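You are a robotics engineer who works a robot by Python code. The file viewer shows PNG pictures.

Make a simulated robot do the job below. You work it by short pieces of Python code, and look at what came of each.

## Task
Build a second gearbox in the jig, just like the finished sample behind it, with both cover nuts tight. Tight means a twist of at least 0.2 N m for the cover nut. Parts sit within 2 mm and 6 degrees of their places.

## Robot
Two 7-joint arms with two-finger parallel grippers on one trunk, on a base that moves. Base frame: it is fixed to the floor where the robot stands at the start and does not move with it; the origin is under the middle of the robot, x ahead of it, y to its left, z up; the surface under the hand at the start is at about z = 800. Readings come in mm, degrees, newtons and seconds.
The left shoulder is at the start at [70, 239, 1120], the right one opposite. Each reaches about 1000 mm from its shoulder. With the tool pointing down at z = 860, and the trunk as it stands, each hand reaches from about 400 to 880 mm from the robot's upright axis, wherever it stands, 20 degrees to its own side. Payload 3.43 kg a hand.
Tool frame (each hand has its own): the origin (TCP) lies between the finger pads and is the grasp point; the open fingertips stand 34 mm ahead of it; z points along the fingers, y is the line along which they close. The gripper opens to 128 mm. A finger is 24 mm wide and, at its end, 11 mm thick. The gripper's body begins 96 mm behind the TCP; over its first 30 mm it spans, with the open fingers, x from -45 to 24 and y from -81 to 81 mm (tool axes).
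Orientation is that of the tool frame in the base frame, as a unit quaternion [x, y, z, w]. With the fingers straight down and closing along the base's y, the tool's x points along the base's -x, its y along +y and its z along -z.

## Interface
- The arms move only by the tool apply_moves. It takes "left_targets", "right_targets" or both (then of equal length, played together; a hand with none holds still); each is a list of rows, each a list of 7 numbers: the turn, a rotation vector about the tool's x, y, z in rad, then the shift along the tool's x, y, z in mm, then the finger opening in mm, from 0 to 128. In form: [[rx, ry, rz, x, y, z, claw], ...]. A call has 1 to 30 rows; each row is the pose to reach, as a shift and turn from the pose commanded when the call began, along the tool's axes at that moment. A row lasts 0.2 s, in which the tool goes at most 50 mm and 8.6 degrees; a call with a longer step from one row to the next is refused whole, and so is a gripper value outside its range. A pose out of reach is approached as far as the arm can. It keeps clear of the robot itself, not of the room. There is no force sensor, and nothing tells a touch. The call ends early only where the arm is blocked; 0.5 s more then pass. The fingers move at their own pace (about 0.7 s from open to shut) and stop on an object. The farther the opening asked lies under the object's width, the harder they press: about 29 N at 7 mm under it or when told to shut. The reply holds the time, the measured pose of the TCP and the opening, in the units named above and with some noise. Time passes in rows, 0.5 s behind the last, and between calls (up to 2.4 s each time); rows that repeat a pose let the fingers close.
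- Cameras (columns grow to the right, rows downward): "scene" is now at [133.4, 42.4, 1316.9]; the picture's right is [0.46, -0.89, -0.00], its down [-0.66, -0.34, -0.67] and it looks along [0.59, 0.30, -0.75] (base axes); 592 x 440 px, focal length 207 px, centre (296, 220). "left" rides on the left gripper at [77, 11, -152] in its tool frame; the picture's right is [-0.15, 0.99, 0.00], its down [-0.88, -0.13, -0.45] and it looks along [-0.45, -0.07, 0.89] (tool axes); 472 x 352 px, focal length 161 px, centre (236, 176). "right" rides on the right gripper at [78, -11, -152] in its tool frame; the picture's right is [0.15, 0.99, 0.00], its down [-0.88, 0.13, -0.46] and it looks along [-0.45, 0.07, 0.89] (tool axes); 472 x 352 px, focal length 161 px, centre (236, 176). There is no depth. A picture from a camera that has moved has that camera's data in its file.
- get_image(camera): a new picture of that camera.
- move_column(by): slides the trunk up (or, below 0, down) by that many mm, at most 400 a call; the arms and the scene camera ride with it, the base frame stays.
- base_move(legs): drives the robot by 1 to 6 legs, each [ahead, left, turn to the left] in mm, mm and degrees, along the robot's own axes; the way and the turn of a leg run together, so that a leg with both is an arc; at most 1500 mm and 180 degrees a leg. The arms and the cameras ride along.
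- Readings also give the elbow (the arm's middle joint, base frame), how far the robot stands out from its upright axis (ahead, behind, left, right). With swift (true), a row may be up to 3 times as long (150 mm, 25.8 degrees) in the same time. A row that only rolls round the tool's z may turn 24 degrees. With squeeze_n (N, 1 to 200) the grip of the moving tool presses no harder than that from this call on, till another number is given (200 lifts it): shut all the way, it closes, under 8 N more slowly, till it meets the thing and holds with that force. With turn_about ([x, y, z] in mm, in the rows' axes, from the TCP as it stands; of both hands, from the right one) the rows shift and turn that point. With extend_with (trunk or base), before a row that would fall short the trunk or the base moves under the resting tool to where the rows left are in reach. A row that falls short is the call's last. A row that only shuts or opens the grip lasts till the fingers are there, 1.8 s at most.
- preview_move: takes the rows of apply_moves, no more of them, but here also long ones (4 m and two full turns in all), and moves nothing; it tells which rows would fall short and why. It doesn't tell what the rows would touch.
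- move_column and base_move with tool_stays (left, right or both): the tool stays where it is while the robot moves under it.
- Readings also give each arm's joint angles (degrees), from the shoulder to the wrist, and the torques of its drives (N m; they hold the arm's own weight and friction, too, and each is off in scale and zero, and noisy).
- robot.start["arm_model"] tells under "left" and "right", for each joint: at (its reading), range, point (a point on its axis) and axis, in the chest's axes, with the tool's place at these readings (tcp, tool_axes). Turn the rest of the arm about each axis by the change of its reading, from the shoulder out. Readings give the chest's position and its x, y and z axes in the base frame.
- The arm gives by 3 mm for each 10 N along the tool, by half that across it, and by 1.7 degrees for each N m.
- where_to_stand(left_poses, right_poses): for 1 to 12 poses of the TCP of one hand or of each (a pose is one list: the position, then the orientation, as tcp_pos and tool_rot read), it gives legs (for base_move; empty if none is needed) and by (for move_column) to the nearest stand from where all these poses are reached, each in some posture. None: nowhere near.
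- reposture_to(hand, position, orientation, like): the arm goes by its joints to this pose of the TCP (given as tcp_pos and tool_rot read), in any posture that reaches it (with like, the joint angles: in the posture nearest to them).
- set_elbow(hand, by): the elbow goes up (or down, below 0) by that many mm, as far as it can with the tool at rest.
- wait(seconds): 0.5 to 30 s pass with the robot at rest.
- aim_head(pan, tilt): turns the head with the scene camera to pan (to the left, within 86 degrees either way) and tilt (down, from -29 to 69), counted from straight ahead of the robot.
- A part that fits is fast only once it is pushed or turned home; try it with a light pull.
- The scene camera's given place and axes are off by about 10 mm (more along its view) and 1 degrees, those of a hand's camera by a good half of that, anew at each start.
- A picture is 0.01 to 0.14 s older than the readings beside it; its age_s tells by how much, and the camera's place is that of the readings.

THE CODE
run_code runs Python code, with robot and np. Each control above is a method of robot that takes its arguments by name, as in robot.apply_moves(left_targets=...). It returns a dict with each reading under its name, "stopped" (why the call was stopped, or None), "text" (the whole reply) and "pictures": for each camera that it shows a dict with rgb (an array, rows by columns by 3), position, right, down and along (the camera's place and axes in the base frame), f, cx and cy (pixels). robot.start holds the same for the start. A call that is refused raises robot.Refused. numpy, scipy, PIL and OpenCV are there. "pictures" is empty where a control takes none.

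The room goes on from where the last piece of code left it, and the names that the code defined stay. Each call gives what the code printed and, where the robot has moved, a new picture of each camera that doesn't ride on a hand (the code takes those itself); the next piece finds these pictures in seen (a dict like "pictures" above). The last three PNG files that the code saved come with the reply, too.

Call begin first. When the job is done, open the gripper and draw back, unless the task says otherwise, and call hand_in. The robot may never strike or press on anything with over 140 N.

Request:
begin()

```text
The code runs in /workdir/runs/start0.
time_s: 0.0
left_tcp_pos: [400.9, 381.3, 1022.7]
left_tool_rot: [0.001, 1.0, 0.0, 0.001]
left_gripper_width: 127.9
left_joint angles: [-17.5, 116.3, 28.6, 131.6, -65.4, 80.0, -130.0]
left_joint torques: [13.7, 17.03, 5.85, -4.0, 0.01, 0.06, 0.09]
left_elbow: [162.8, 616.1, 1302.0]
right_tcp_pos: [441.8, -13.9, 1128.8]
right_tool_rot: [-0.001, 1.0, 0.0, -0.001]
right_gripper_width: 128.0
right_joint angles: [102.3, 14.6, -63.0, 110.3, -66.9, 112.9, -76.7]
right_joint torques: [25.32, -0.11, 9.54, -1.72, -0.12, 0.08, -0.05]
right_elbow: [479.1, -320.1, 1225.1]
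trunk travel left (down, up): [-600.0, 340.0]
robot x, y, heading: [0.1, 2.5, -0.1]
stands out: [557.0, 299.0, 705.0, 390.0]
chest position: [3.6, 1.8, 1120.4]
chest axes: [[1.0, 0.0, -0.0033], [0.0, 1.0, -0.0015], [0.0033, 0.0015, 1.0]]
head pan, tilt: [27.1, 48.1]
at 0 s; pictures: scene
```

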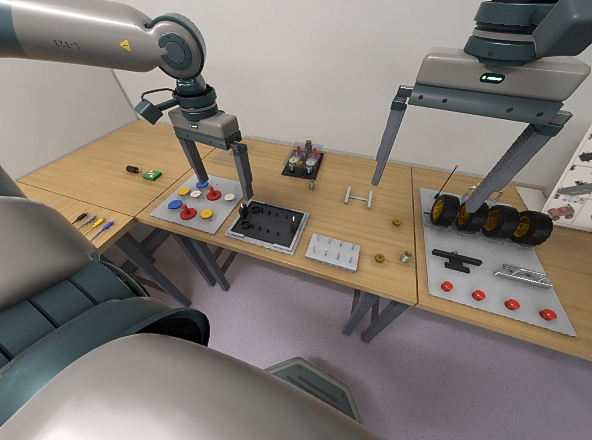

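```python
import numpy as np, cv2
from PIL import Image
print(robot.start.keys())
print(robot.start['arm_model'])
def save(p,name,s=2):
    im=Image.fromarray(p['rgb']); im=im.resize((im.width*s,im.height*s),Image.LANCZOS); im.save(name)
for c in ['left','right','scene']:
    r=robot.get_image(camera=c)
    p=r['pictures'][c]
    print({k:v for k,v in p.items() if k!='rgb'})
    save(p,c+'.png',3)
print(r['text'])
```

```text
dict_keys(['stopped', 'text', 'time_s', 'left_tcp_pos', 'left_tool_rot', 'left_gripper_width', 'left_joint angles', 'left_joint torques', 'left_elbow', 'right_tcp_pos', 'right_tool_rot', 'right_gripper_width', 'right_joint angles', 'right_joint torques', 'right_elbow', 'trunk travel left (down, up)', 'robot x, y, heading', 'stands out', 'chest position', 'chest axes', 'head pan, tilt', 'pictures', 'arm_model'])
{'left': {'at': [-17.54, 116.28, 28.61, 131.6, -65.42, 80.03, -130.01], 'range': [[-66.0, 170.0], [-23.0, 147.0], [-147.0, 147.0], [2.0, 144.0], [-164.0, 164.0], [-115.0, 115.0], [-172.0, 172.0]], 'point': [[66.3, 161.6, 0.8], [66.3, 237.8, 0.9], [83.3, 352.9, 55.4], [154.4, 614.7, 187.4], [246.9, 550.8, 182.5], [392.2, 378.3, 143.4], [392.5, 378.4, 88.4]], 'axis': [[0.0, -1.0, -0.0015], [0.9545, 0.0005, -0.2982], [-0.132, -0.896, -0.424], [0.2224, 0.3901, -0.8935], [-0.6347, 0.7536, 0.1711], [0.7655, 0.6434, 0.0058], [-0.0059, -0.0021, 1.0]], 'slides': [False, False, False, False, False, False, False], 'tcp': [393.6, 378.8, -92.6], 'tool_axes': [[-1.0, -0.0007, -0.0059], [-0.0007, 1.0, 0.0021], [0.0059, 0.0021, -1.0]]}, 'right': {'at': [102.3, 14.58, -63.02, 110.29, -66.88, 112.88, -76.65], 'range': [[-66.0, 170.0], [-23.0, 147.0], [-147.0, 147.0], [2.0, 144.0], [-164.0, 164.0], [-115.0, 115.0], [-172.0, 172.0]], 'point': [[66.3, -165.0, 0.3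], [66.3, -241.1, 0.2], [187.8, -273.5, 27.1], [475.1, -321.0, 105.8], [482.3, -222.5, 159.7], [433.3, -17.5, 248.9], [433.5, -17.3, 193.9]], 'axis': [[0.0, -1.0, -0.0015], [0.2162, 0.0015, -0.9763], [0.9449, -0.2521, 0.2089], [-0.3042, -0.4403, 0.8447], [-0.2142, 0.8957, 0.3897], [-0.9731, -0.2303, -0.0057], [0.0053, 0.0023, -1.0]], 'slides': [False, False, False, False, False, False, False], 'tcp': [434.5, -16.9, 12.9], 'tool_axes': [[-1.0, 0.0006, -0.0053], [0.0006, 1.0, 0.0023], [0.0053, 0.0023, -1.0]]}}
{'position': array([ 322.9,  392.5, 1174.8]), 'right': array([ 1.451e-01,  9.894e-01, -3.000e-04]), 'down': array([ 0.8816, -0.1291,  0.4538]), 'along': array([ 0.449 , -0.0661, -0.8911]), 'f': 160.6, 'cx': 236.0, 'cy': 176.0, 'age_s': 0.033}
{'position': array([ 366.7,  -23.7, 1282.9]), 'right': array([-1.440e-01,  9.896e-01, -1.000e-04]), 'down': array([0.8818, 0.1284, 0.4538]), 'along': array([ 0.4491,  0.0653, -0.8911]), 'f': 160.6, 'cx': 236.0, 'cy': 176.0, 'age_s': 0.041}
{'position': array([ 133.4,   42.4, 1316.9]), 'right': array([ 4.550e-01, -8.905e-01, -2.000e-04]), 'down': array([-0.6647, -0.3395, -0.6655]), 'along': array([ 0.5926,  0.3029, -0.7464]), 'f': 207.1, 'cx': 296.0, 'cy': 220.0, 'age_s': 0.033}
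taken
at 0 s; pictures: left.png, right.png, scene.png
```

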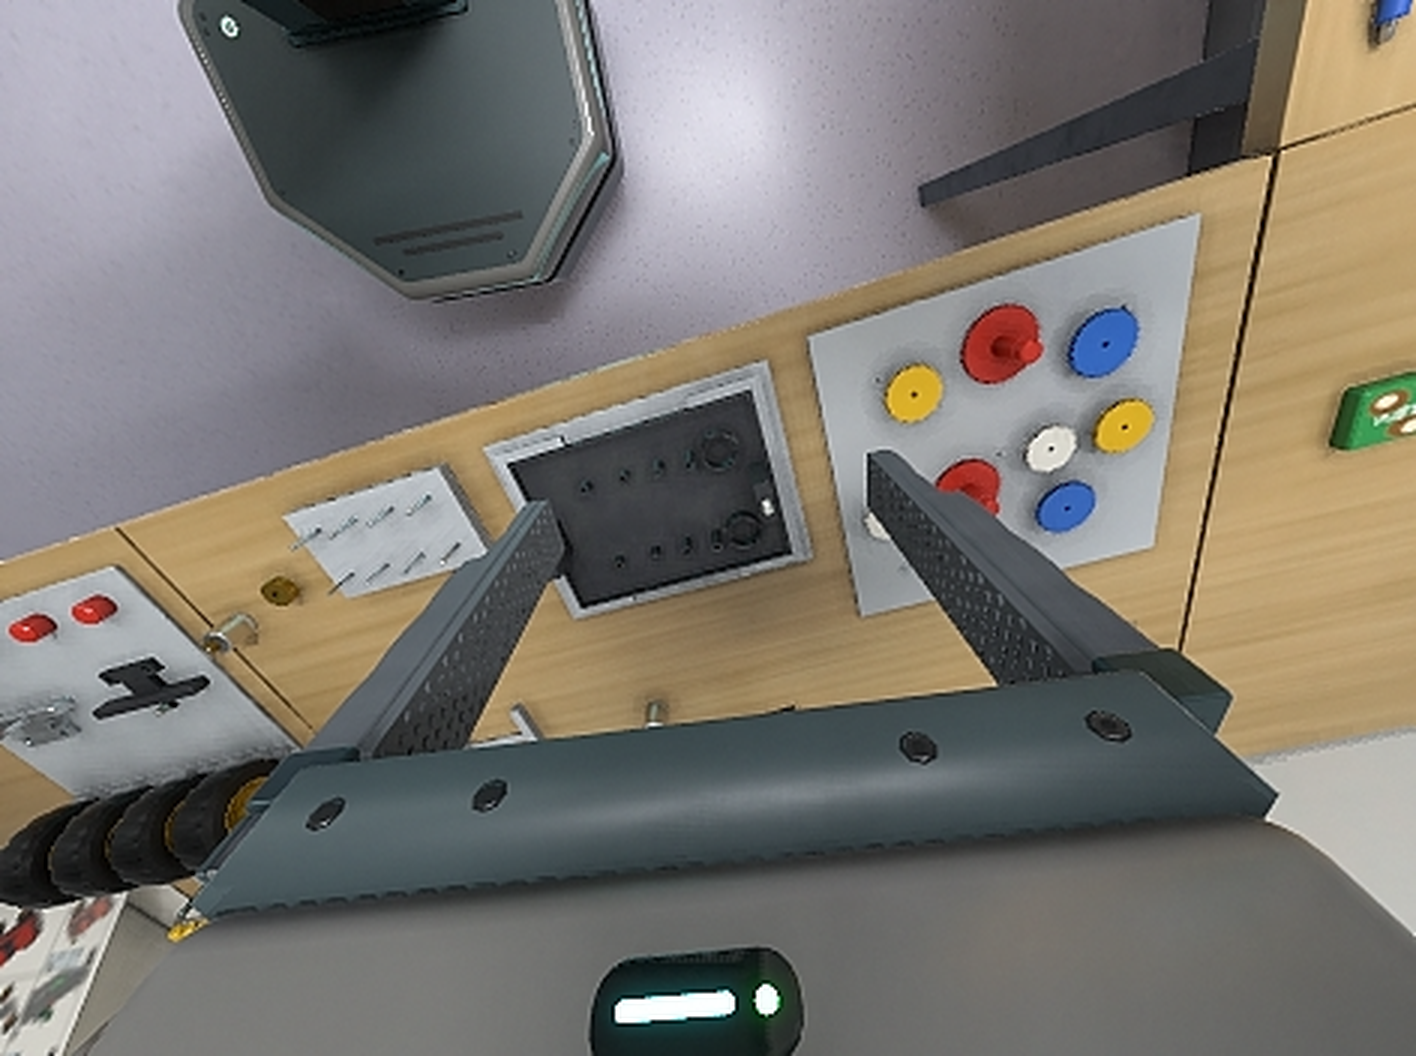

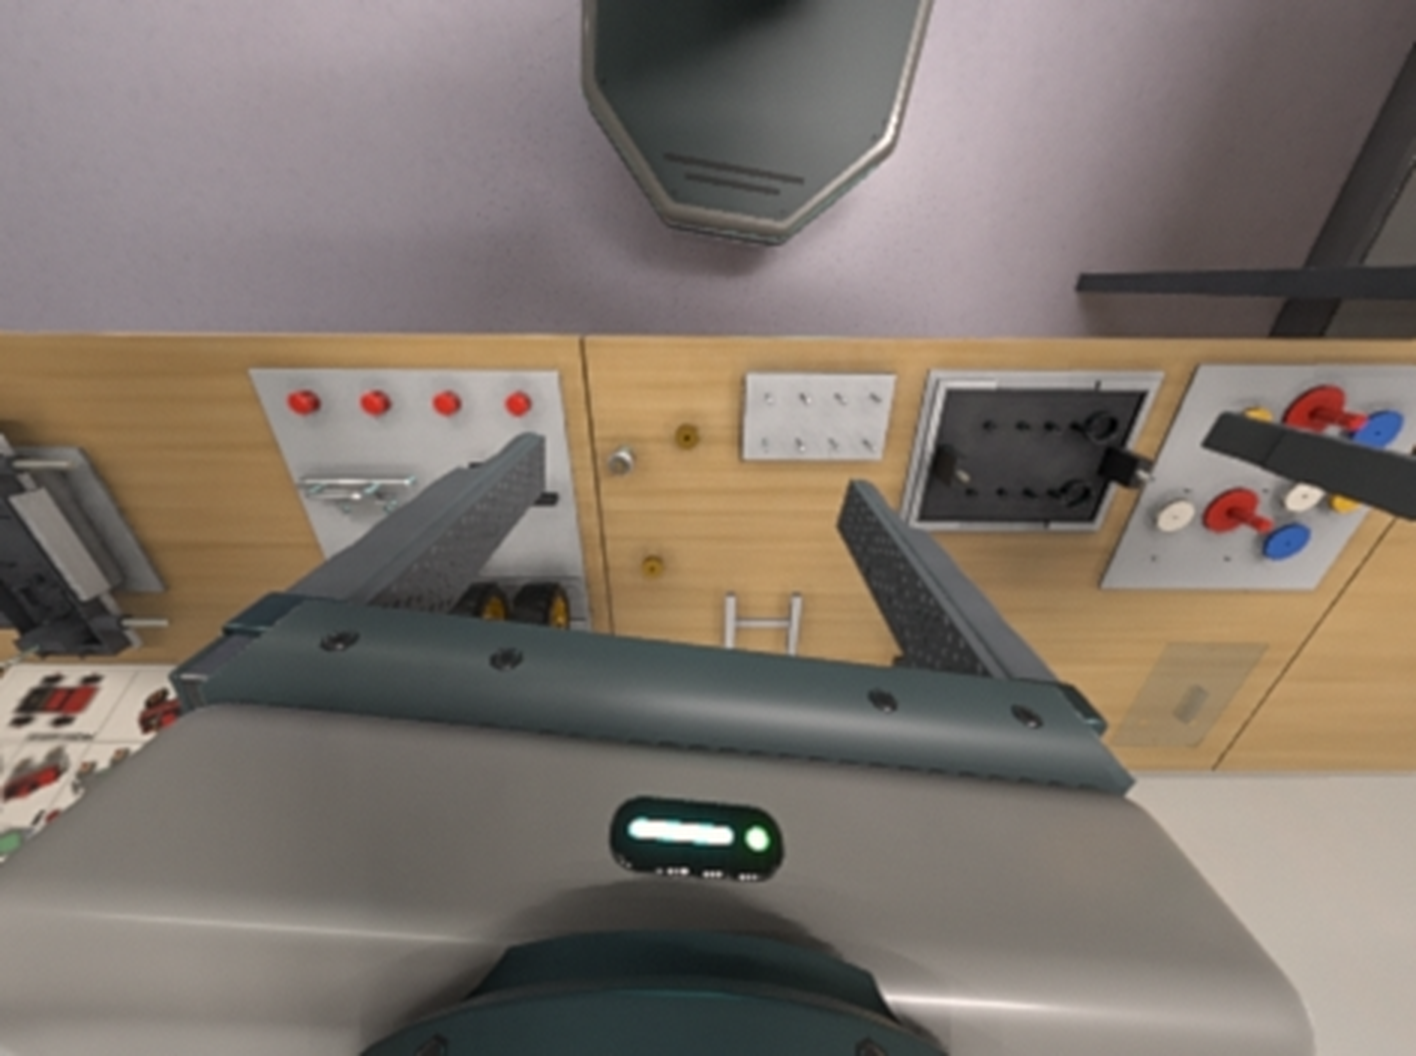

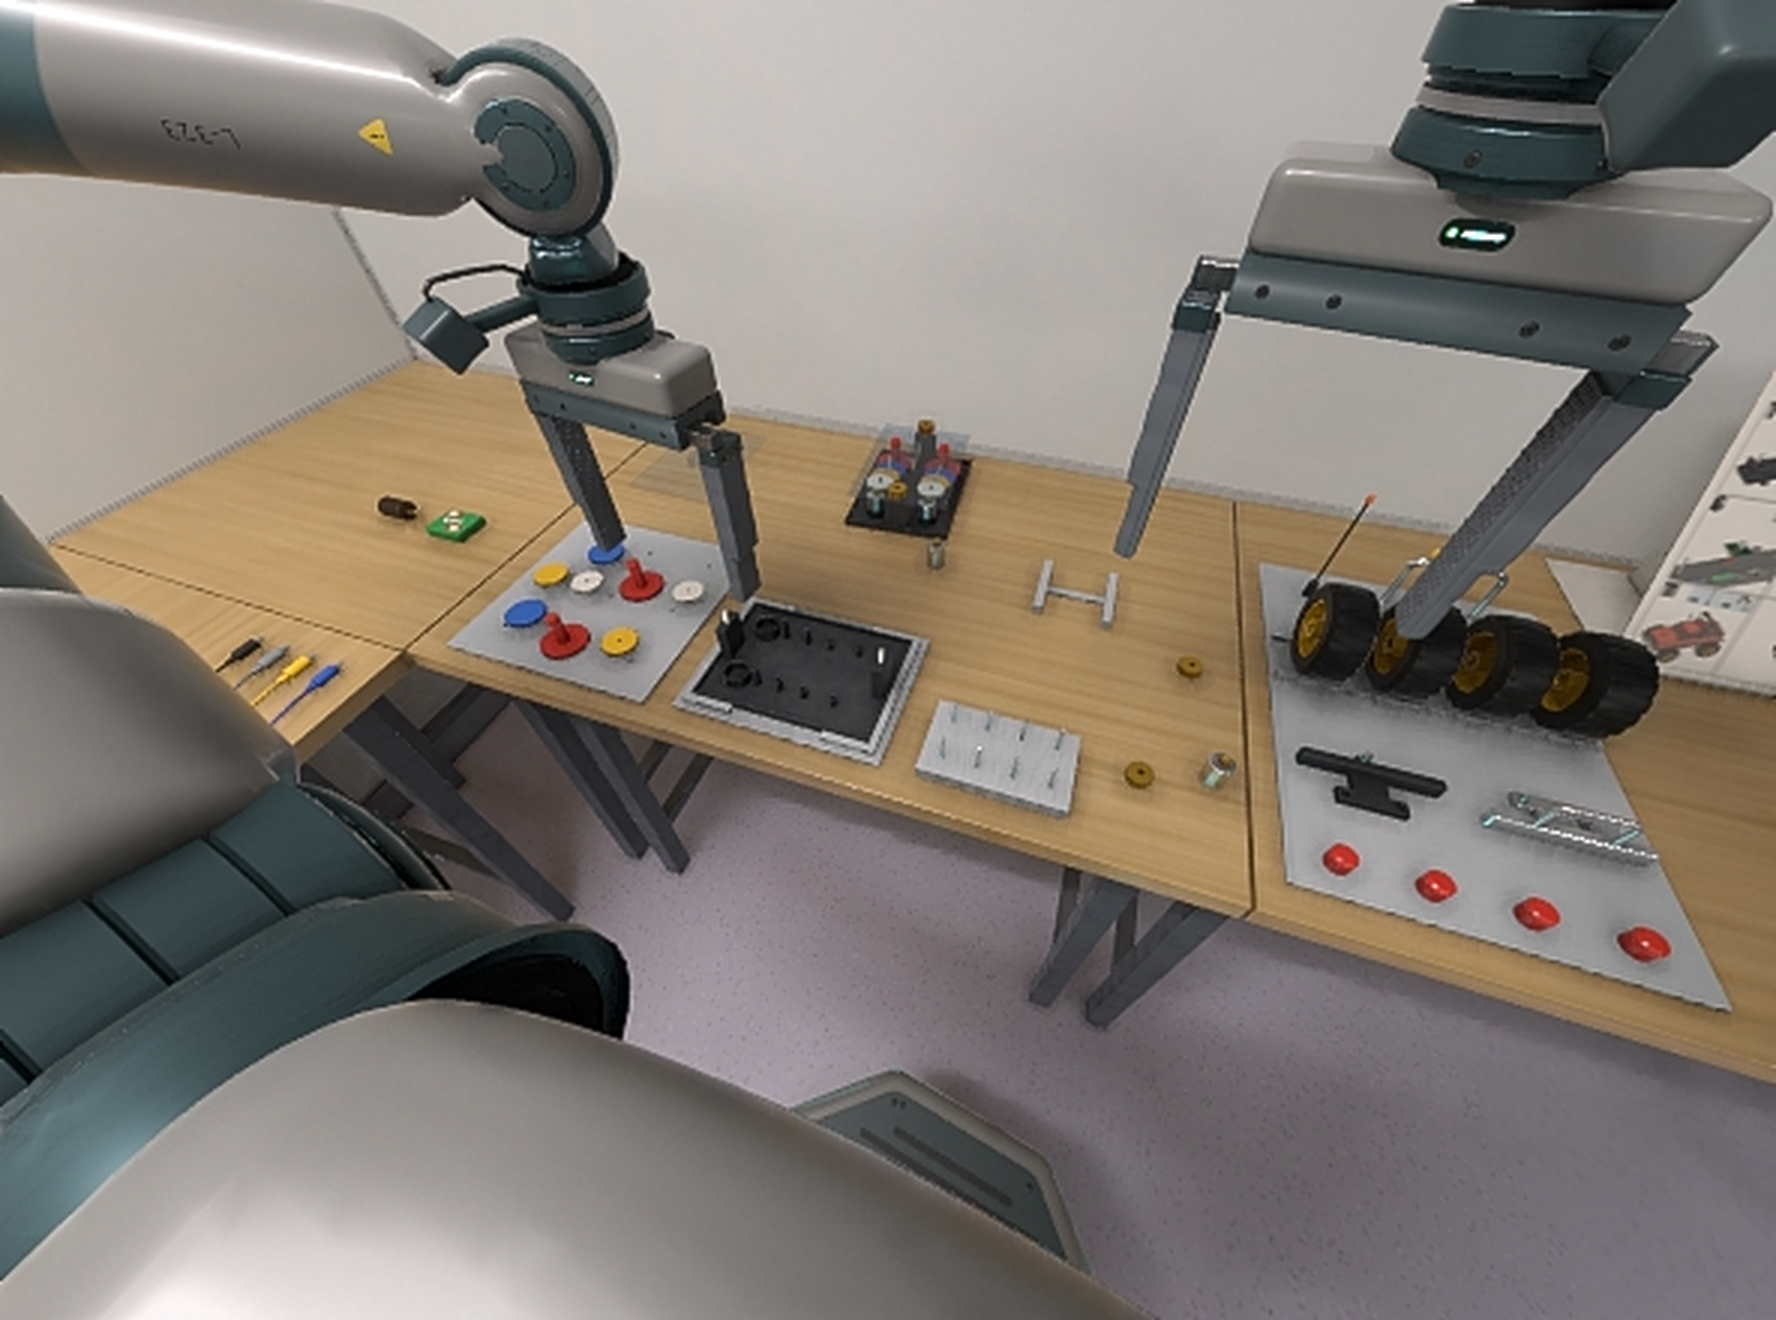

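```python
from scipy.spatial.transform import Rotation as Rot
np.set_printoptions(precision=2,suppress=True,linewidth=160)
def ray(p,u,v):
    d=p['along']+(u-p['cx'])/p['f']*p['right']+(v-p['cy'])/p['f']*p['down']
    return d/np.linalg.norm(d)
def onz(p,u,v,z):
    d=ray(p,u,v); return p['position']+d*(z-p['position'][2])/d[2]
def proj(p,X):
    d=np.asarray(X,float)-p['position']
    z=d@p['along']
    return np.stack([p['cx']+p['f']*(d@p['right'])/z,p['cy']+p['f']*(d@p['down'])/z],-1)
P0={c:robot.get_image(camera=c)['pictures'][c] for c in ['left','right','scene']}
S=P0['scene']
for n,(u,v) in dict(jigFL=(675,705),jigFR=(880,765),jigBR=(930,640),samFL=(847,523),samFR=(950,540),samBR=(972,462),motor1=(935,567),motor2=(1212,785),nut1=(1139,777),nut2=(1189,670),H=(1075,605),rack=(1000,765),cover=(690,465),matFL=(447,645),matFR=(643,702),edge1=(410,655),edge2=(1252,910),back=(1235,503)).items():
    print(n,onz(S,u/3,v/3,800))
Rr=P0['right']
for n,(u,v) in dict(jigFL=(1163,372),jigFR=(930,370),jigBR=(900,530),motor2=(625,455),nut1=(687,435),nut2=(653,565),cover=(1190,700),edge2=(583,337)).items():
    print(n,onz(Rr,u/3,v/3,800))
L=P0['left']
for n,(u,v) in dict(jigFL=(767,362),jigFR=(484,449),jigBR=(578,618),motor2=(245,628),nut1=(282,590),motor1=(655,710),edge2=(118,528)).items():
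    print(n,onz(L,u/3,v/3,800))
```

```text
jigFL [386.13 422.07 800.  ]
jigFR [418.92 197.07 800.  ]
jigBR [593.09 223.23 800.  ]
samFL [744.69 418.69 800.  ]
samFR [774.53 276.31 800.  ]
samBR [971.08 323.61 800.  ]
motor1 [714.01 271.24 800.  ]
motor2 [542.12 -92.51 800.  ]
nut1 [519.53 -29.22 800.  ]
nut2 [681.1  -49.06 800.  ]
H [726.11  91.21 800.  ]
rack [471.79  93.55 800.  ]
cover [764.51 709.12 800.  ]
matFL [335.64 710.07 800.  ]
matFR [373.94 454.65 800.  ]
edge1 [306.35 733.62 800.  ]
edge2 [ 434.94 -138.73  800.  ]
back [1040.29  -54.72  800.  ]
jigFL [379.54 422.06 800.  ]
jigFR [410.15 198.8  800.  ]
jigBR [581.4 226.2 800. ]
motor2 [537.91 -86.4  800.  ]
nut1 [507.4  -24.99 800.  ]
nut2 [667.45 -45.02 800.  ]
cover [777.18 705.52 800.  ]
edge2 [ 428.42 -132.97  800.  ]
jigFL [381.23 428.12 800.  ]
jigFR [414.91 196.46 800.  ]
jigBR [589.98 226.46 800.  ]
motor2 [554.63 -98.54 800.  ]
nut1 [518.37 -38.62 800.  ]
motor1 [721.88 275.99 800.  ]
edge2 [ 437.06 -145.12  800.  ]
at 0 s; pictures: none, as the robot has not moved
```

```python
import os
print(os.cpu_count())
r=robot.wait(seconds=0.5); print(r['text'])
A=[]
for i in range(6):
    r=robot.wait(seconds=0.5); A.append(list(r['left_tcp_pos'])+list(Rot.from_quat(r['left_tool_rot']).as_euler('xyz',degrees=True))+list(r['left_joint torques'])+[r['left_gripper_width']])
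print(np.array(A))
print(type(r['left_tcp_pos']), r['left_tool_rot'])
r=robot.get_image(camera='left'); print(r.keys())
```

```text
2
time_s: 0.5
left_tcp_pos: [400.8, 381.6, 1023.2]
left_tool_rot: [0.001, 1.0, 0.0, 0.0]
left_gripper_width: 127.9
left_joint angles: [-17.5, 116.2, 28.6, 131.5, -65.4, 80.1, -130.2]
left_joint torques: [13.46, 16.45, 6.1, -4.3, -0.03, 0.09, -0.01]
left_elbow: [162.8, 616.1, 1302.0]
right_tcp_pos: [441.3, -13.6, 1129.0]
right_tool_rot: [-0.001, 1.0, -0.001, -0.001]
right_gripper_width: 128.0
right_joint angles: [102.3, 14.5, -63.0, 110.3, -66.8, 112.9, -76.6]
right_joint torques: [25.62, -0.9, 8.86, -1.97, 0.04, 0.2, -0.09]
right_elbow: [479.1, -320.1, 1225.1]
trunk travel left (down, up): [-600.0, 340.0]
robot x, y, heading: [0.1, 2.5, -0.1]
stands out: [557.0, 299.0, 705.0, 389.0]
chest position: [3.6, 1.8, 1120.4]
chest axes: [[1.0, 0.0, -0.0033], [0.0, 1.0, -0.0016], [0.0033, 0.0016, 1.0]]
head pan, tilt: [27.1, 48.1]
[[ 400.9   381.6  1023.1  -180.      0.    179.89   13.38   16.99    5.72   -3.82   -0.03    0.03    0.    127.9 ]
 [ 400.9   381.6  1023.1  -180.      0.    179.89   13.69   17.15    5.85   -4.12   -0.04    0.      0.06  127.9 ]
 [ 400.9   381.6  1023.2  -180.      0.    179.89   13.62   16.9     5.95   -3.92    0.01    0.07    0.07  127.9 ]
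 [ 400.9   381.6  1023.2  -180.      0.    179.89   13.95   16.64    5.69   -3.83    0.      0.07    0.11  127.9 ]
 [ 400.9   381.6  1023.2  -180.      0.    179.89   13.89   16.36    6.47   -4.01   -0.04    0.08    0.06  127.9 ]
 [ 400.9   381.6  1023.2  -180.      0.    179.89   13.8    16.93    6.07   -3.87    0.02    0.02    0.05  127.9 ]]
<class 'list'> [0.001, 1.0, 0.0, 0.0]
dict_keys(['stopped', 'text', 'taken', 'pictures'])
at 4 s; pictures: scene
```

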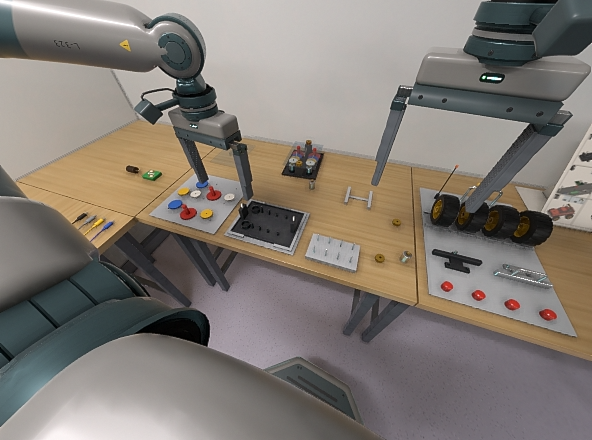

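```python
import pickle
TH=8.3
R0=np.diag([-1.,1,-1])
def Rd(yaw=TH,tilt=0,roll=0):
    return (Rot.from_euler('z',yaw,degrees=True)*Rot.from_euler('y',-tilt,degrees=True)*Rot.from_euler('x',roll,degrees=True)).as_matrix()@R0
last={}
def upd(r):
    if 'left_tcp_pos' in r: last.clear(); last.update({k:v for k,v in r.items() if k!='pictures'})
    return r
def meas(h): return np.array(last[h+'_tcp_pos'],float),Rot.from_quat(last[h+'_tool_rot']).as_matrix()
upd(robot.wait(seconds=0.5))
cmd={h:list(meas(h))+[128.] for h in ['left','right']}
def sync(h):
    p,R=meas(h); cmd[h][0]=p; cmd[h][1]=R
def mkrows(h,poses):
    p0,Rc,_=cmd[h]
    return [list(map(float,np.r_[Rot.from_matrix(Rc.T@R).as_rotvec(),Rc.T@(p-p0),g])) for p,R,g in poses]
def interp(p0,Ra,p,R,g,step,astep,ease=True):
    rv=Rot.from_matrix(Ra.T@R).as_rotvec()
    n=int(max(1,np.ceil(np.linalg.norm(p-p0)/step),np.ceil(np.degrees(np.linalg.norm(rv))/astep)))
    return [(p0+(p-p0)*i/n,Ra@Rot.from_rotvec(rv*i/n).as_matrix(),g) for i in range(1,n+1)]
def play(h,poses,**kw):
    for i in range(0,len(poses),30):
        ch=poses[i:i+30]
        r=upd(robot.apply_moves(**{h+'_targets':mkrows(h,ch)},**kw))
        if r['stopped']:
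            print('STOPPED',r['stopped']); print(r['text'][:600]); sync(h); cmd[h][2]=ch[-1][2]
            return r
        cmd[h]=[ch[-1][0].copy(),ch[-1][1].copy(),ch[-1][2]]
    return r
def go(h,p=None,R=None,g=None,step=35,astep=7,hold=0,**kw):
    p0,Ra,g0=cmd[h]
    p=p0 if p is None else np.array(p,float); R=Ra if R is None else R; g=g0 if g is None else g
    ps=interp(p0,Ra,p,R,g,step,astep); ps+= [ps[-1]]*hold
    return play(h,ps,**kw)
def prev(h,p,R):
    p0,Ra,g0=cmd[h]
    ps=interp(p0,Ra,np.array(p,float),R,g0,60,12)[:30]
    r=robot.preview_move(**{h+'_targets':mkrows(h,ps)}); return r['text']
def err(h):
    p,R=meas(h); return p-cmd[h][0], np.degrees(Rot.from_matrix(R@cmd[h][1].T).as_rotvec())
def st(h):
    p,R=meas(h); e=err(h)
    print(h,'p',p,'err',e[0],e[1],'g',last[h+'_gripper_width'],'q',last[h+'_joint angles'],'t',last['time_s'])
shots=[]
def snap(c,name=None,s=3,n=1):
    ps=[robot.get_image(camera=c)['pictures'][c] for i in range(n)]
    p=dict(ps[-1])
    if n>1: p['rgb']=np.mean([q['rgb'].astype(float) for q in ps],0).round().astype(np.uint8)
    if c!='scene': p['tcp'],p['R']=meas(c); p['g']=last[c+'_gripper_width']
    p['cam']=c; p['id']=len(shots); shots.append(p)
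    if name: save(p,name,s)
    return p
def crop(p,u,v,w,name,s=6,h=None,gam=1.0):
    h=h or w
    im=Image.fromarray((255*(p['rgb']/255.)**gam).astype(np.uint8)).crop((int(u-w//2),int(v-h//2),int(u+w//2),int(v+h//2)))
    im=im.resize((im.width*s,im.height*s),Image.BICUBIC); im.save(name); return im
print(prev('left',[780,370,980],Rd(TH,15)))
```

```text
every row is in reach
at 4 s; pictures: scene
```

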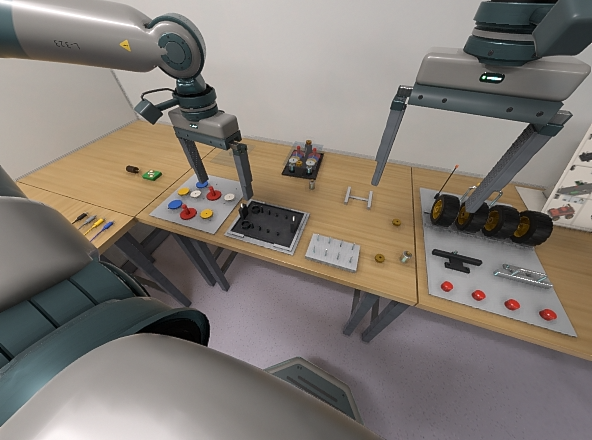

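```python
go('left',[800,360,980],Rd(TH,15)); st('left')
p=snap('left','a.png')
print(p['position'])
```

```text
left p [800.1 360.7 978.6] err [ 0.1  0.7 -1.4] [0.03 0.25 0.15] g 127.9 q [-65.3, 146.3, 53.5, 65.8, -70.4, 66.8, -146.2] t 7.3
[ 683.7  355.8 1107.3]
at 7 s; pictures: scene, a.png
```

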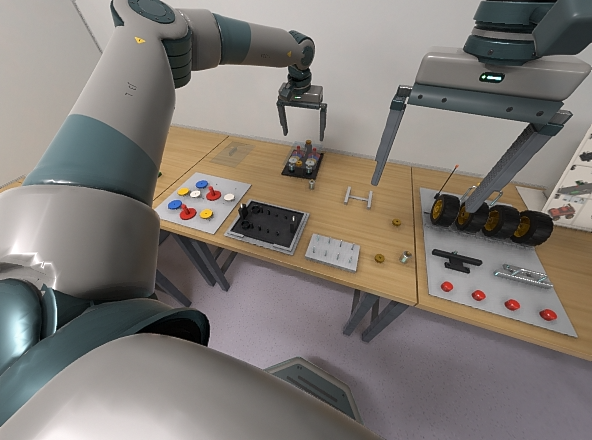

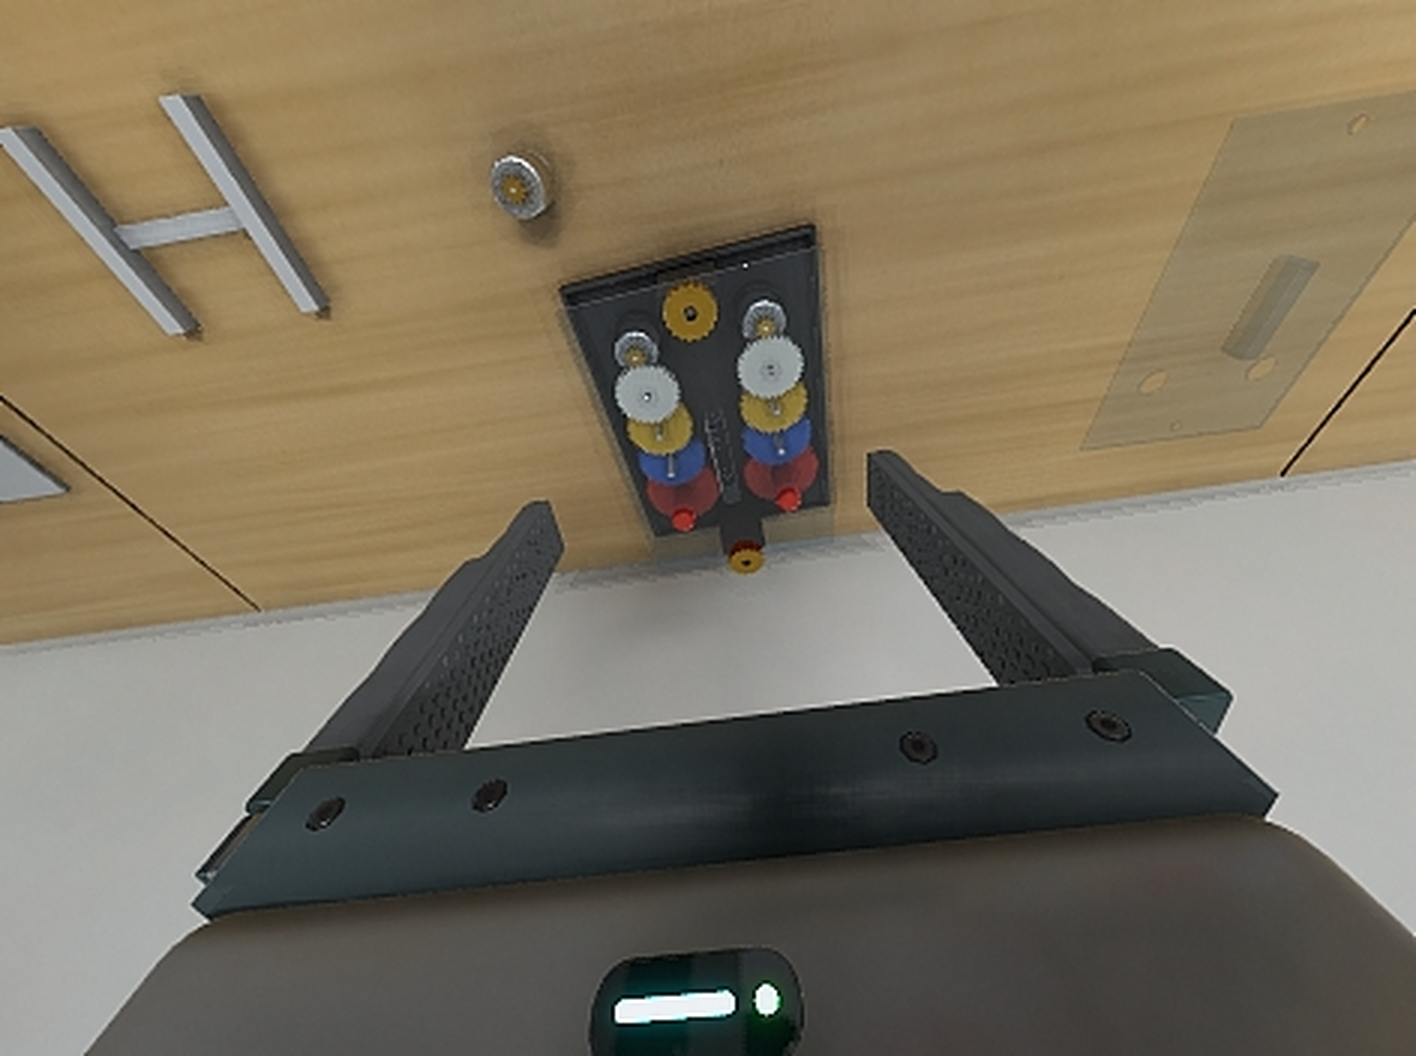

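```python
AM=robot.start['arm_model']
def fk(h,q,chest=None):
    m=AM[h]; Rm=np.eye(3); t=np.zeros(3); pts=[]
    for i in range(7):
        a=np.array(m['axis'][i]); a=a/np.linalg.norm(a); pt=np.array(m['point'][i])
        pts.append(Rm@pt+t)
        Ri=Rot.from_rotvec(a*np.radians(q[i]-m['at'][i])).as_matrix()
        t=t+Rm@(pt-Ri@pt); Rm=Rm@Ri
    p=Rm@np.array(m['tcp'])+t; R=Rm@np.array(m['tool_axes']).T
    C=np.array(last['chest axes']).T; c=np.array(last['chest position']) if chest is None else np.array(chest)
    return C@p+c, C@R, [C@x+c for x in pts]
from scipy.optimize import least_squares
def ik(h,p,R,q0,chest=None,w=0.02):
    rg=np.array(AM[h]['range']); mid=rg.mean(1); half=(rg[:,1]-rg[:,0])/2
    def f(q):
        a,b,_=fk(h,q,chest)
        return np.r_[a-p,np.degrees(Rot.from_matrix(b@R.T).as_rotvec())*3,w*50*((q-mid)/half)**3]
    s=least_squares(f,np.clip(q0,rg[:,0]+1,rg[:,1]-1),bounds=(rg[:,0],rg[:,1]))
    return s.x,np.linalg.norm(s.fun[:6])
print(fk('left',last['left_joint angles'])[0],last['left_tcp_pos'],last['chest position'])
for P,Rr_ in [([800,360,980],Rd(TH,15)),([490,320,850],Rd(TH)),([490,90,850],Rd(TH)),([450,580,850],Rd(TH)),([770,700,850],Rd(TH)),([490,320,850],Rd(TH-90)),([490,320,850],Rd(TH+90))]:
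  for dz in [0,150]:
    for q0 in [[40,30,60,100,60,80,-60],[40,30,-60,100,60,80,-60],[-17.5, 116.2, 28.6, 131.5, -65.4, 80.1, -130.2]]:
        q,e=ik('left',np.array(P,float),Rr_,np.array(q0,float),chest=np.array(last['chest position'])+[0,0,dz])
        print(P,dz,q.round(),round(e,1),fk('left',q,np.array(last['chest position'])+[0,0,dz])[2][3].round())
```

```text
[796.15 359.23 983.36] [800.1, 360.7, 978.6] [5.1, 0.1, 1119.9]
[800, 360, 980] 0 [106. -17. 109.  65.  79.  73. 143.] 0.0 [ 476.  141. 1228.]
[800, 360, 980] 0 [ 98.  38. -92.  65.  86. -84.  35.] 0.0 [ 427.  474. 1171.]
[800, 360, 980] 0 [ -65.  147.   52.   65.  -69.   66. -147.] 0.0 [ 420.  449. 1257.]
[800, 360, 980] 150 [ 95. -17. 113.  66.  86.  62. 139.] 0.0 [ 489.  142. 1297.]
[800, 360, 980] 150 [ 82.  38. -84.  66.  75. -76.  37.] 0.0 [ 426.  476. 1224.]
[800, 360, 980] 150 [ -66.  147.   31.   78.  -68.   35. -140.] 34.4 [ 420.  457. 1394.]
[490, 320, 850] 0 [ 76. -23.  80. 114.  98. 115.  98.] 68.5 [ 468.  100. 1029.]
[490, 320, 850] 0 [  99.   73. -147.  144.  164.   54.  -54.] 172.2 [ 216.  642. 1115.]
[490, 320, 850] 0 [ -53.  132.   32.  123.  -83.   54. -111.] 0.0 [ 327.  543. 1281.]
[490, 320, 850] 150 [106. -19. 147. 116. 100.  37.  93.] 0.0 [ 475.  118. 1357.]
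[490, 320, 850] 150 [ 65.  59. -89. 117.  69. -78.  68.] 0.0 [ 299.  587. 1167.]
[490, 320, 850] 150 [-66. 147.  16. 117. -99.  27. -96.] 4.5 [ 417.  464. 1389.]
[490, 90, 850] 0 [ 10. -23. -17. 135. 143. 115. 172.] 107.0 [170.  62. 741.]
[490, 90, 850] 0 [  10.  -23.  -18.  134.  146.  115. -172.] 107.0 [169.  61. 741.]
[490, 90, 850] 0 [-66. 147.  55. 126. -87.  51. -86.] 41.8 [ 421.  449. 1255.]
[490, 90, 850] 150 [100. -23. 147. 102.  88.  67. 115.] 117.2 [ 471.   87. 1312.]
[490, 90, 850] 150 [   8.  -23.   -8.  117.  152.  115. -172.] 42.5 [159.  67. 886.]
[490, 90, 850] 150 [ -66.  147.   33.  127. -106.   25.  -79.] 114.3 [ 420.  456. 1395.]
[450, 580, 850] 0 [104.  -0. 110. 107.  82.  68.  85.] 0.0 [ 491.  268. 1210.]
[450, 580, 850] 0 [-22. 106.   2. 107.  99. -66.  27.] 0.0 [ 146.  650. 1217.]
[450, 580, 850] 0 [ -22.  105.    3.  107.  -82.   67. -153.] 0.0 [ 145.  651. 1213.]
[450, 580, 850] 150 [ 85.   1. 114. 101. 100.  67.  84.] 0.0 [ 497.  273. 1221.]
[450, 580, 850] 150 [-55. 115.   7. 101.  99. -38.  29.] 0.0 [ 241.  625. 1348.]
[450, 580, 850] 150 [  51.   82.  -75.  101. -100.   68. -151.] 0.0 [ 149.  657. 1219.]
[770, 700, 850] 0 [ 86.  29.  82.  10. 101.  77. 149.] 41.8 [ 429.  475. 1099.]
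[770, 700, 850] 0 [ 83.  37. -45.  10.  48. -80. -21.] 41.8 [ 429.  475. 1099.]
[770, 700, 850] 0 [ -66.  137.   17.   54.  -51.   45. -172.] 79.9 [ 377.  522. 1222.]
[770, 700, 850] 150 [ 73.  28.  79.  10. 113.  64. 149.] 55.1 [ 419.  468. 1168.]
[770, 700, 850] 150 [ 71.  36. -56.  10.  64. -64. -20.] 55.1 [ 419.  468. 1168.]
[770, 700, 850] 150 [ -66.  138.    3.   70.  -46.   20. -172.] 136.4 [ 375.  526. 1369.]
[490, 320, 850] 0 [ 76. -23.  80. 114.  98. 115.   8.] 68.5 [ 468.  100. 1028.]
[490, 320, 850] 0 [ 90.  62. -96. 123.  87. -85. -20.] 0.0 [ 303.  600. 1118.]
[490, 320, 850] 0 [ -44.  147.   12.  132. -105.   32. -172.] 34.7 [ 347.  465. 1359.]
[490, 320, 850] 150 [106. -19. 147. 116. 100.  37.   3.] 0.0 [ 475.  118. 1357.]
[490, 320, 850] 150 [ 66.  59. -89. 116.  69. -78. -22.] 0.0 [ 299.  587. 1167.]
[490, 320, 850] 150 [ -66.  147.   15.  120. -113.   27. -172.] 12.6 [ 417.  464. 1389.]
[490, 320, 850] 0 [  33.  -23.   26.  127.  124.  115. -139.] 84.2 [314.  84. 801.]
[490, 320, 850] 0 [  33.  -23.   26.  127.  124.  115. -139.] 84.2 [314.  84. 801.]
[490, 320, 850] 0 [-52. 132.  32. 123. -83.  54. -21.] 0.0 [ 328.  542. 1282.]
[490, 320, 850] 150 [  26.  -23.   36.  117.  140.  115. -132.] 23.3 [273.  88. 922.]
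[490, 320, 850] 150 [  26.  -23.   36.  117.  140.  115. -132.] 23.3 [273.  88. 922.]
[490, 320, 850] 150 [-66. 147.  16. 117. -99.  27.  -6.] 4.5 [ 417.  464. 1389.]
at 7 s; pictures: none, as the robot has not moved
```

```python
def ikb(h,P,R,q0,bx,by,bh,dz):
    Rb=Rot.from_euler('z',bh,degrees=True).as_matrix()
    return ik(h,Rb.T@(np.array(P,float)-[bx,by,0]),Rb.T@R,np.array(q0,float),chest=np.array([3.6,0,1120+dz]))
T=dict(jig=[490,325,850],rack=[475,60,850],mat=[430,680,840],mot2=[545,-92,850],nut2=[675,-47,830],cover=[770,705,840])
rg=np.array(AM['left']['range'])
for bx,by,bh,dz in [(0,0,0,100),(-80,0,8.3,100),(-80,-80,8.3,100),(-80,-80,8.3,0),(-80,-80,8.3,200),(-140,-80,8.3,100),(-80,-160,8.3,100)]:
    print(bx,by,bh,dz)
    for n,P in T.items():
        q,e=ikb('left',P,Rd(TH),[65,59,-89,117,69,-78,68],bx,by,bh,dz)
        print('   ',n,q.round(),round(e,1),np.minimum(q-rg[:,0],rg[:,1]-q).min().round())
```

```text
0 0 0 100
    jig [ 73.  61. -91. 119.  75. -80.  68.] 0.0 25.0
    rack [  81.   25. -102.  117.   76.  -80.  102.] 0.0 27.0
    mat [ 33.  87. -53.  91.  87. -70.  11.] 0.0 45.0
    mot2 [ 81.   4. -99.  89.  81. -80.  95.] 0.0 27.0
    nut2 [ 78.   3. -94.  64.  81. -81.  70.] 0.0 26.0
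    cover [ 74.  36. -50.  10.  57. -68. -20.] 52.3 8.0
-80 0 8.3 100
    jig [ 79.  42. -95.  98.  80. -79.  57.] 0.0 36.0
    rack [  82.   13. -100.   95.   81.  -79.   84.] 0.0 36.0
    mat [ 69.  64. -81.  72.  84. -78.   7.] 0.0 37.0
    mot2 [ 78. -11. -94.  61.  81. -83.  73.] 0.0 12.0
    nut2 [ 77. -23. -90.  15.  81. -76.  39.] 15.2 0.0
    cover [ 75.  24. -57.  10.  59. -54. -15.] 112.5 8.0
-80 -80 8.3 100
    jig [ 78.  48. -92.  94.  81. -79.  47.] 0.0 36.0
    rack [ 82.  23. -99. 100.  80. -79.  78.] 0.0 36.0
    mat [ 69.  61. -78.  53.  86. -79.  -9.] 0.0 36.0
    mot2 [ 80.   0. -96.  73.  82. -81.  73.] 0.0 23.0
    nut2 [ 76. -17. -80.  17.  73. -81.  34.] 0.1 6.0
    cover [ 76.  29. -82.  10.  82. -46. -17.] 141.1 8.0
-80 -80 8.3 0
    jig [ 91.  50. -97.  97.  90. -84.  47.] 0.0 31.0
    rack [  94.   23. -100.  103.   91.  -81.   79.] 0.0 34.0
    mat [ 84.  64. -87.  58.  89. -86.  -6.] 0.0 29.0
    mot2 [ 91.   1. -97.  76.  93. -83.  75.] 0.0 24.0
    nut2 [ 85. -10. -88.  33.  85. -87.  43.] 0.0 13.0
    cover [ 82.  29. -68.  10.  68. -54. -19.] 130.5 8.0
-80 -80 8.3 200
    jig [ 65.  45. -86.  86.  73. -75.  43.] 0.0 40.0
    rack [ 69.  21. -96.  92.  69. -78.  74.] 0.0 37.0
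    mat [ 57.  53. -67.  40.  81. -73. -15.] 0.0 38.0
    mot2 [ 68.  -2. -93.  64.  71. -79.  68.] 0.0 21.0
    nut2 [ 67. -19. -63.  10.  52. -70.  30.] 15.3 4.0
    cover [ 68.  28. -70.  10.  72. -39. -16.] 160.8 8.0
-140 -80 8.3 100
    jig [ 78.  41. -91.  80.  83. -80.  40.] 0.0 35.0
    rack [ 81.  19. -97.  87.  82. -79.  69.] 0.0 36.0
    mat [ 72.  48. -73.  30.  81. -81. -19.] 0.0 28.0
    mot2 [ 79.  -6. -93.  54.  82. -82.  61.] 0.0 17.0
    nut2 [ 75. -19. -57.  10.  50. -73.  28.] 33.4 4.0
    cover [ 75.  27. -77.  10.  76. -40. -15.] 177.5 8.0
-80 -160 8.3 100
    jig [ 76.  53. -89.  87.  82. -79.  35.] 0.0 36.0
    rack [ 81.  32. -98. 102.  80. -79.  71.] 0.0 36.0
    mat [ 72.  46. -54.  10.  65. -80. -38.] 4.1 8.0
    mot2 [ 81.  10. -97.  80.  83. -80.  71.] 0.0 33.0
    nut2 [ 76.  -3. -86.  36.  78. -82.  39.] 0.0 20.0
    cover [ 74.  32. -71.  10.  72. -41. -21.] 174.4 8.0
at 7 s; pictures: none, as the robot has not moved
```

```python
print(prev('right',[400,-380,1130],Rd(0)))
go('right',[400,-380,1130],Rd(0)); st('right')
go('left',[620,400,1080],Rd(TH,0)); st('left')
r=upd(robot.move_column(by=70)); sync('left'); sync('right'); st('left')
def repost(h,p,R,like=None):
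    kw={} if like is None else dict(like=list(map(float,like)))
    r=upd(robot.reposture_to(hand=h,position=list(map(float,p)),orientation=list(map(float,Rot.from_matrix(R).as_quat())),**kw))
    if r['stopped']: print(r['stopped']); sync(h)
    else: cmd[h][0]=np.array(p,float); cmd[h][1]=R
    return r
q,e=ik('left',np.array([650,400,1050.]),Rd(TH),np.array([80,45,-95,90,80,-80,50.])); print(q,e)
r=repost('left',[650,400,1050],Rd(TH),q); st('left'); print(r['text'])
```

```text
every row is in reach
right p [ 398.4 -380.8 1132.1] err [-1.6 -0.8  2.1] [-0.    0.11  0.11] g 128.0 q [120.8, 69.4, -81.9, 122.8, -58.8, 113.8, -119.0] t 10.8
left p [ 618.7  398.2 1079.8] err [-1.3 -1.8 -0.2] [ 0.13 -0.22  0.3 ] g 127.9 q [-46.8, 132.4, 51.5, 87.2, -62.5, 87.8, -142.0] t 13.6
left p [ 621.1  397.4 1149. ] err [0. 0. 0.] [0. 0. 0.] g 127.9 q [-47.0, 132.3, 51.7, 87.3, -62.7, 87.9, -141.9] t 15.0
[ 106.35   51.87 -101.36   85.44   99.93  -92.35   41.08] 0.0029287831731879812
left p [ 649.4  399.6 1049.1] err [-0.6 -0.4 -0.9] [ 0.01 -0.11 -0.04] g 127.9 q [103.5, 52.6, -95.9, 86.5, 97.7, -95.0, 42.2] t 24.6
time_s: 24.6
left_tcp_pos: [649.4, 399.6, 1049.1]
left_tool_rot: [-0.072, 0.997, 0.0, 0.001]
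left_gripper_width: 127.9
left_joint angles: [103.5, 52.6, -95.9, 86.5, 97.7, -95.0, 42.2]
left_joint torques: [26.07, -4.08, 7.99, -1.59, -0.13, -0.05, 0.1]
left_elbow: [351.2, 559.7, 1251.5]
right_tcp_pos: [398.1, -379.6, 1200.4]
right_tool_rot: [-0.001, 1.0, 0.0, -0.001]
right_gripper_width: 128.0
right_joint angles: [121.4, 69.4, -82.5, 122.7, -58.8, 113.7, -119.2]
right_joint torques: [14.89, -9.52, 8.08, -2.71, -0.14, 0.14, -0.17]
right_elbow: [223.6, -629.6, 1287.1]
trunk travel left (down, up): [-670.0, 270.0]
robot x, y, heading: [0.1, 2.5, -0.1]
stands out: [703.0, 299.0, 635.0, 704.0]
chest position: [3.1, -0.4, 1190.3]
chest axes: [[1.0, 0.0, -0.0035], [0.0, 1.0, 0.0001], [0.0035, -0.0001, 1.0]]
head pan, tilt: [27.1, 48.1]
at 25 s; pictures: scene
```

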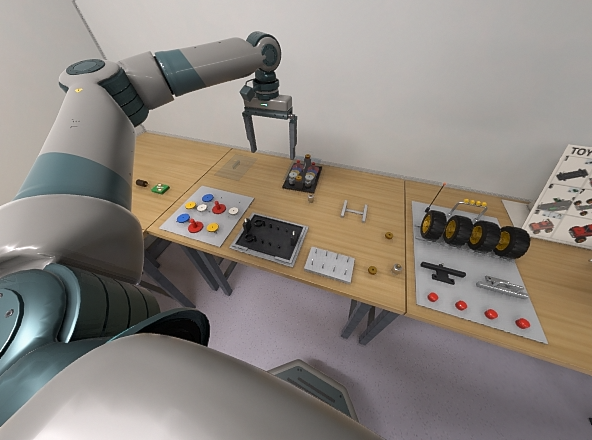

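```python
print(prev('left',[880,372,965],Rd(TH,20)))
go('left',[880,372,965],Rd(TH,20)); st('left')
p=snap('left',n=3)
crop(p,236,125,200,'a.png',6,gam=0.8)
```

```text
every row is in reach
left p [879.1 373.2 966. ] err [-0.9  1.2  1. ] [-0.04  0.01 -0.15] g 127.9 q [93.3, 28.6, -99.1, 43.5, 89.4, -68.4, 24.4] t 26.9
at 27 s; pictures: scene, a.png
```

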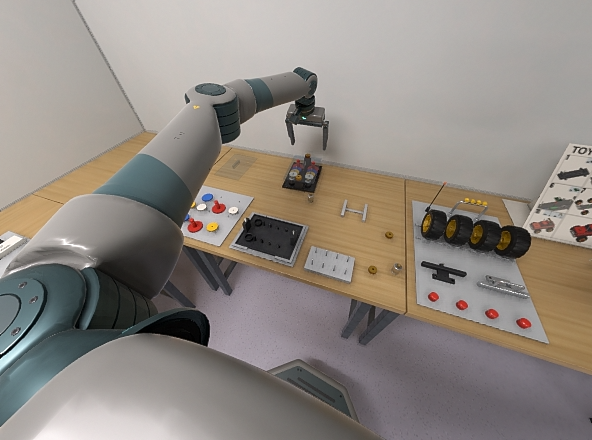

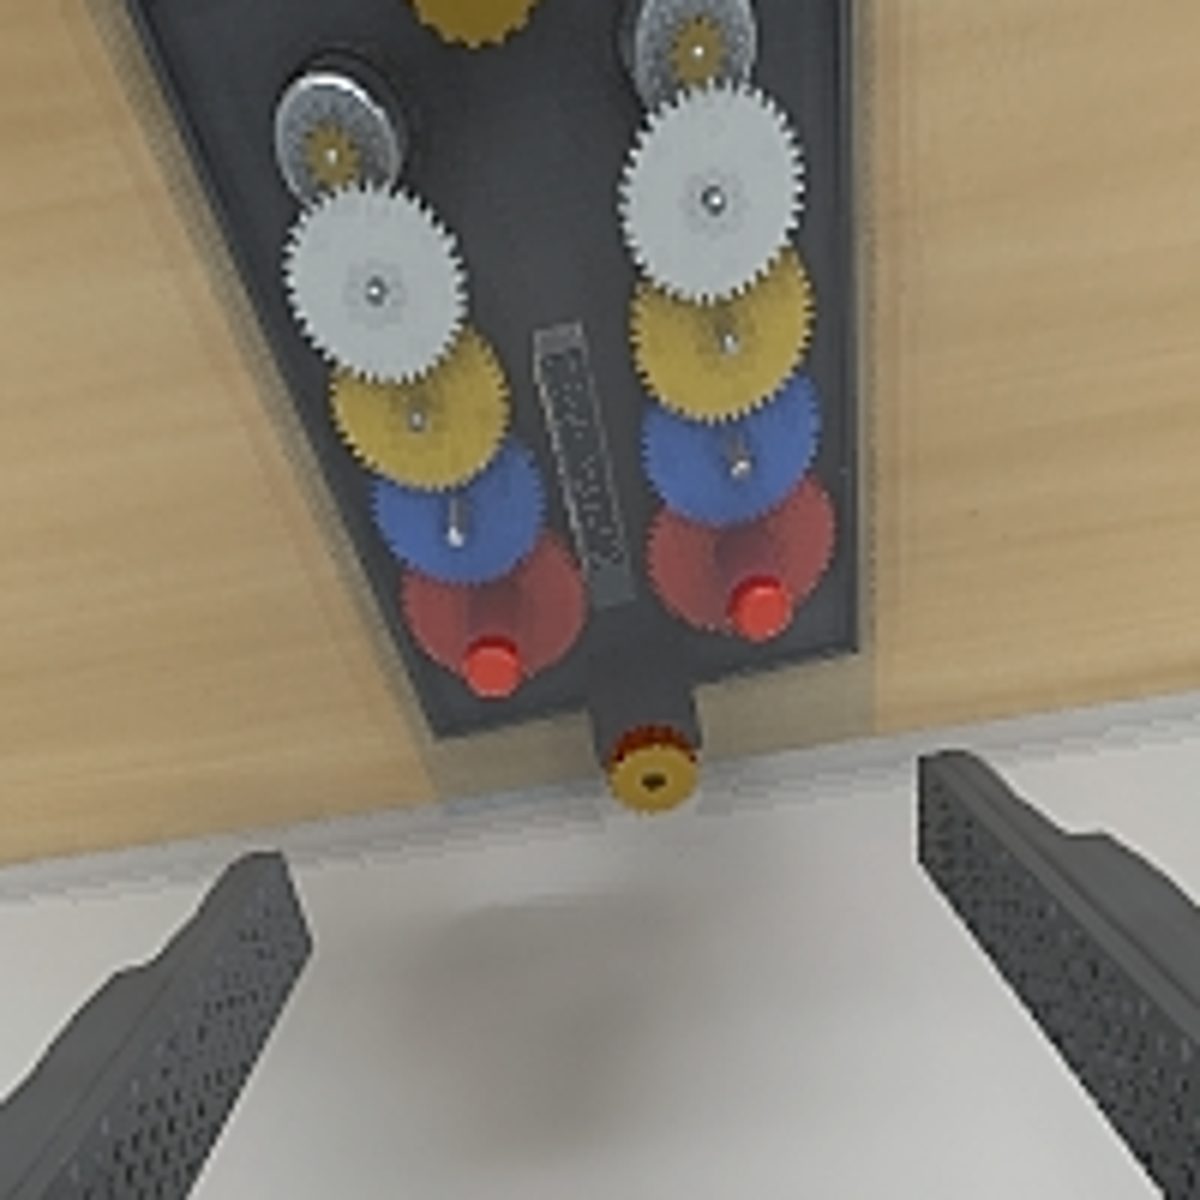

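```python
go('left',[800,360,960],Rd(TH,20))
go('left',[760,355,935],Rd(TH,35)); st('left')
p=snap('left',n=3); crop(p,236,125,200,'c.png',6,gam=0.8)
go('left',[700,340,990],Rd(TH,10))
go('left',[540,325,940],Rd(TH,0)); st('left')
p=snap('left',n=3); crop(p,236,120,240,'a.png',6,h=180,gam=0.6)
go('left',[500,95,920],Rd(TH,0)); st('left')
p=snap('left',n=3); crop(p,236,120,240,'b.png',6,h=180,gam=1)
```

```text
left p [760.6 354.6 933.1] err [ 0.6 -0.4 -1.9] [0.29 0.   0.33] g 127.9 q [92.6, 50.3, -102.9, 96.2, 57.9, -61.0, 65.8] t 29.2
left p [539.1 325.2 939.8] err [-0.9  0.2 -0.2] [ 0.01 -0.11  0.08] g 127.9 q [98.2, 58.1, -102.4, 114.9, 91.5, -83.0, 64.5] t 32.2
left p [499.6  94.3 922.7] err [-0.4 -0.7  2.7] [0.   0.   0.19] g 127.9 q [94.7, 30.1, -101.0, 119.3, 89.2, -80.4, 97.3] t 34.2
at 34 s; pictures: scene, c.png, a.png, b.png
```

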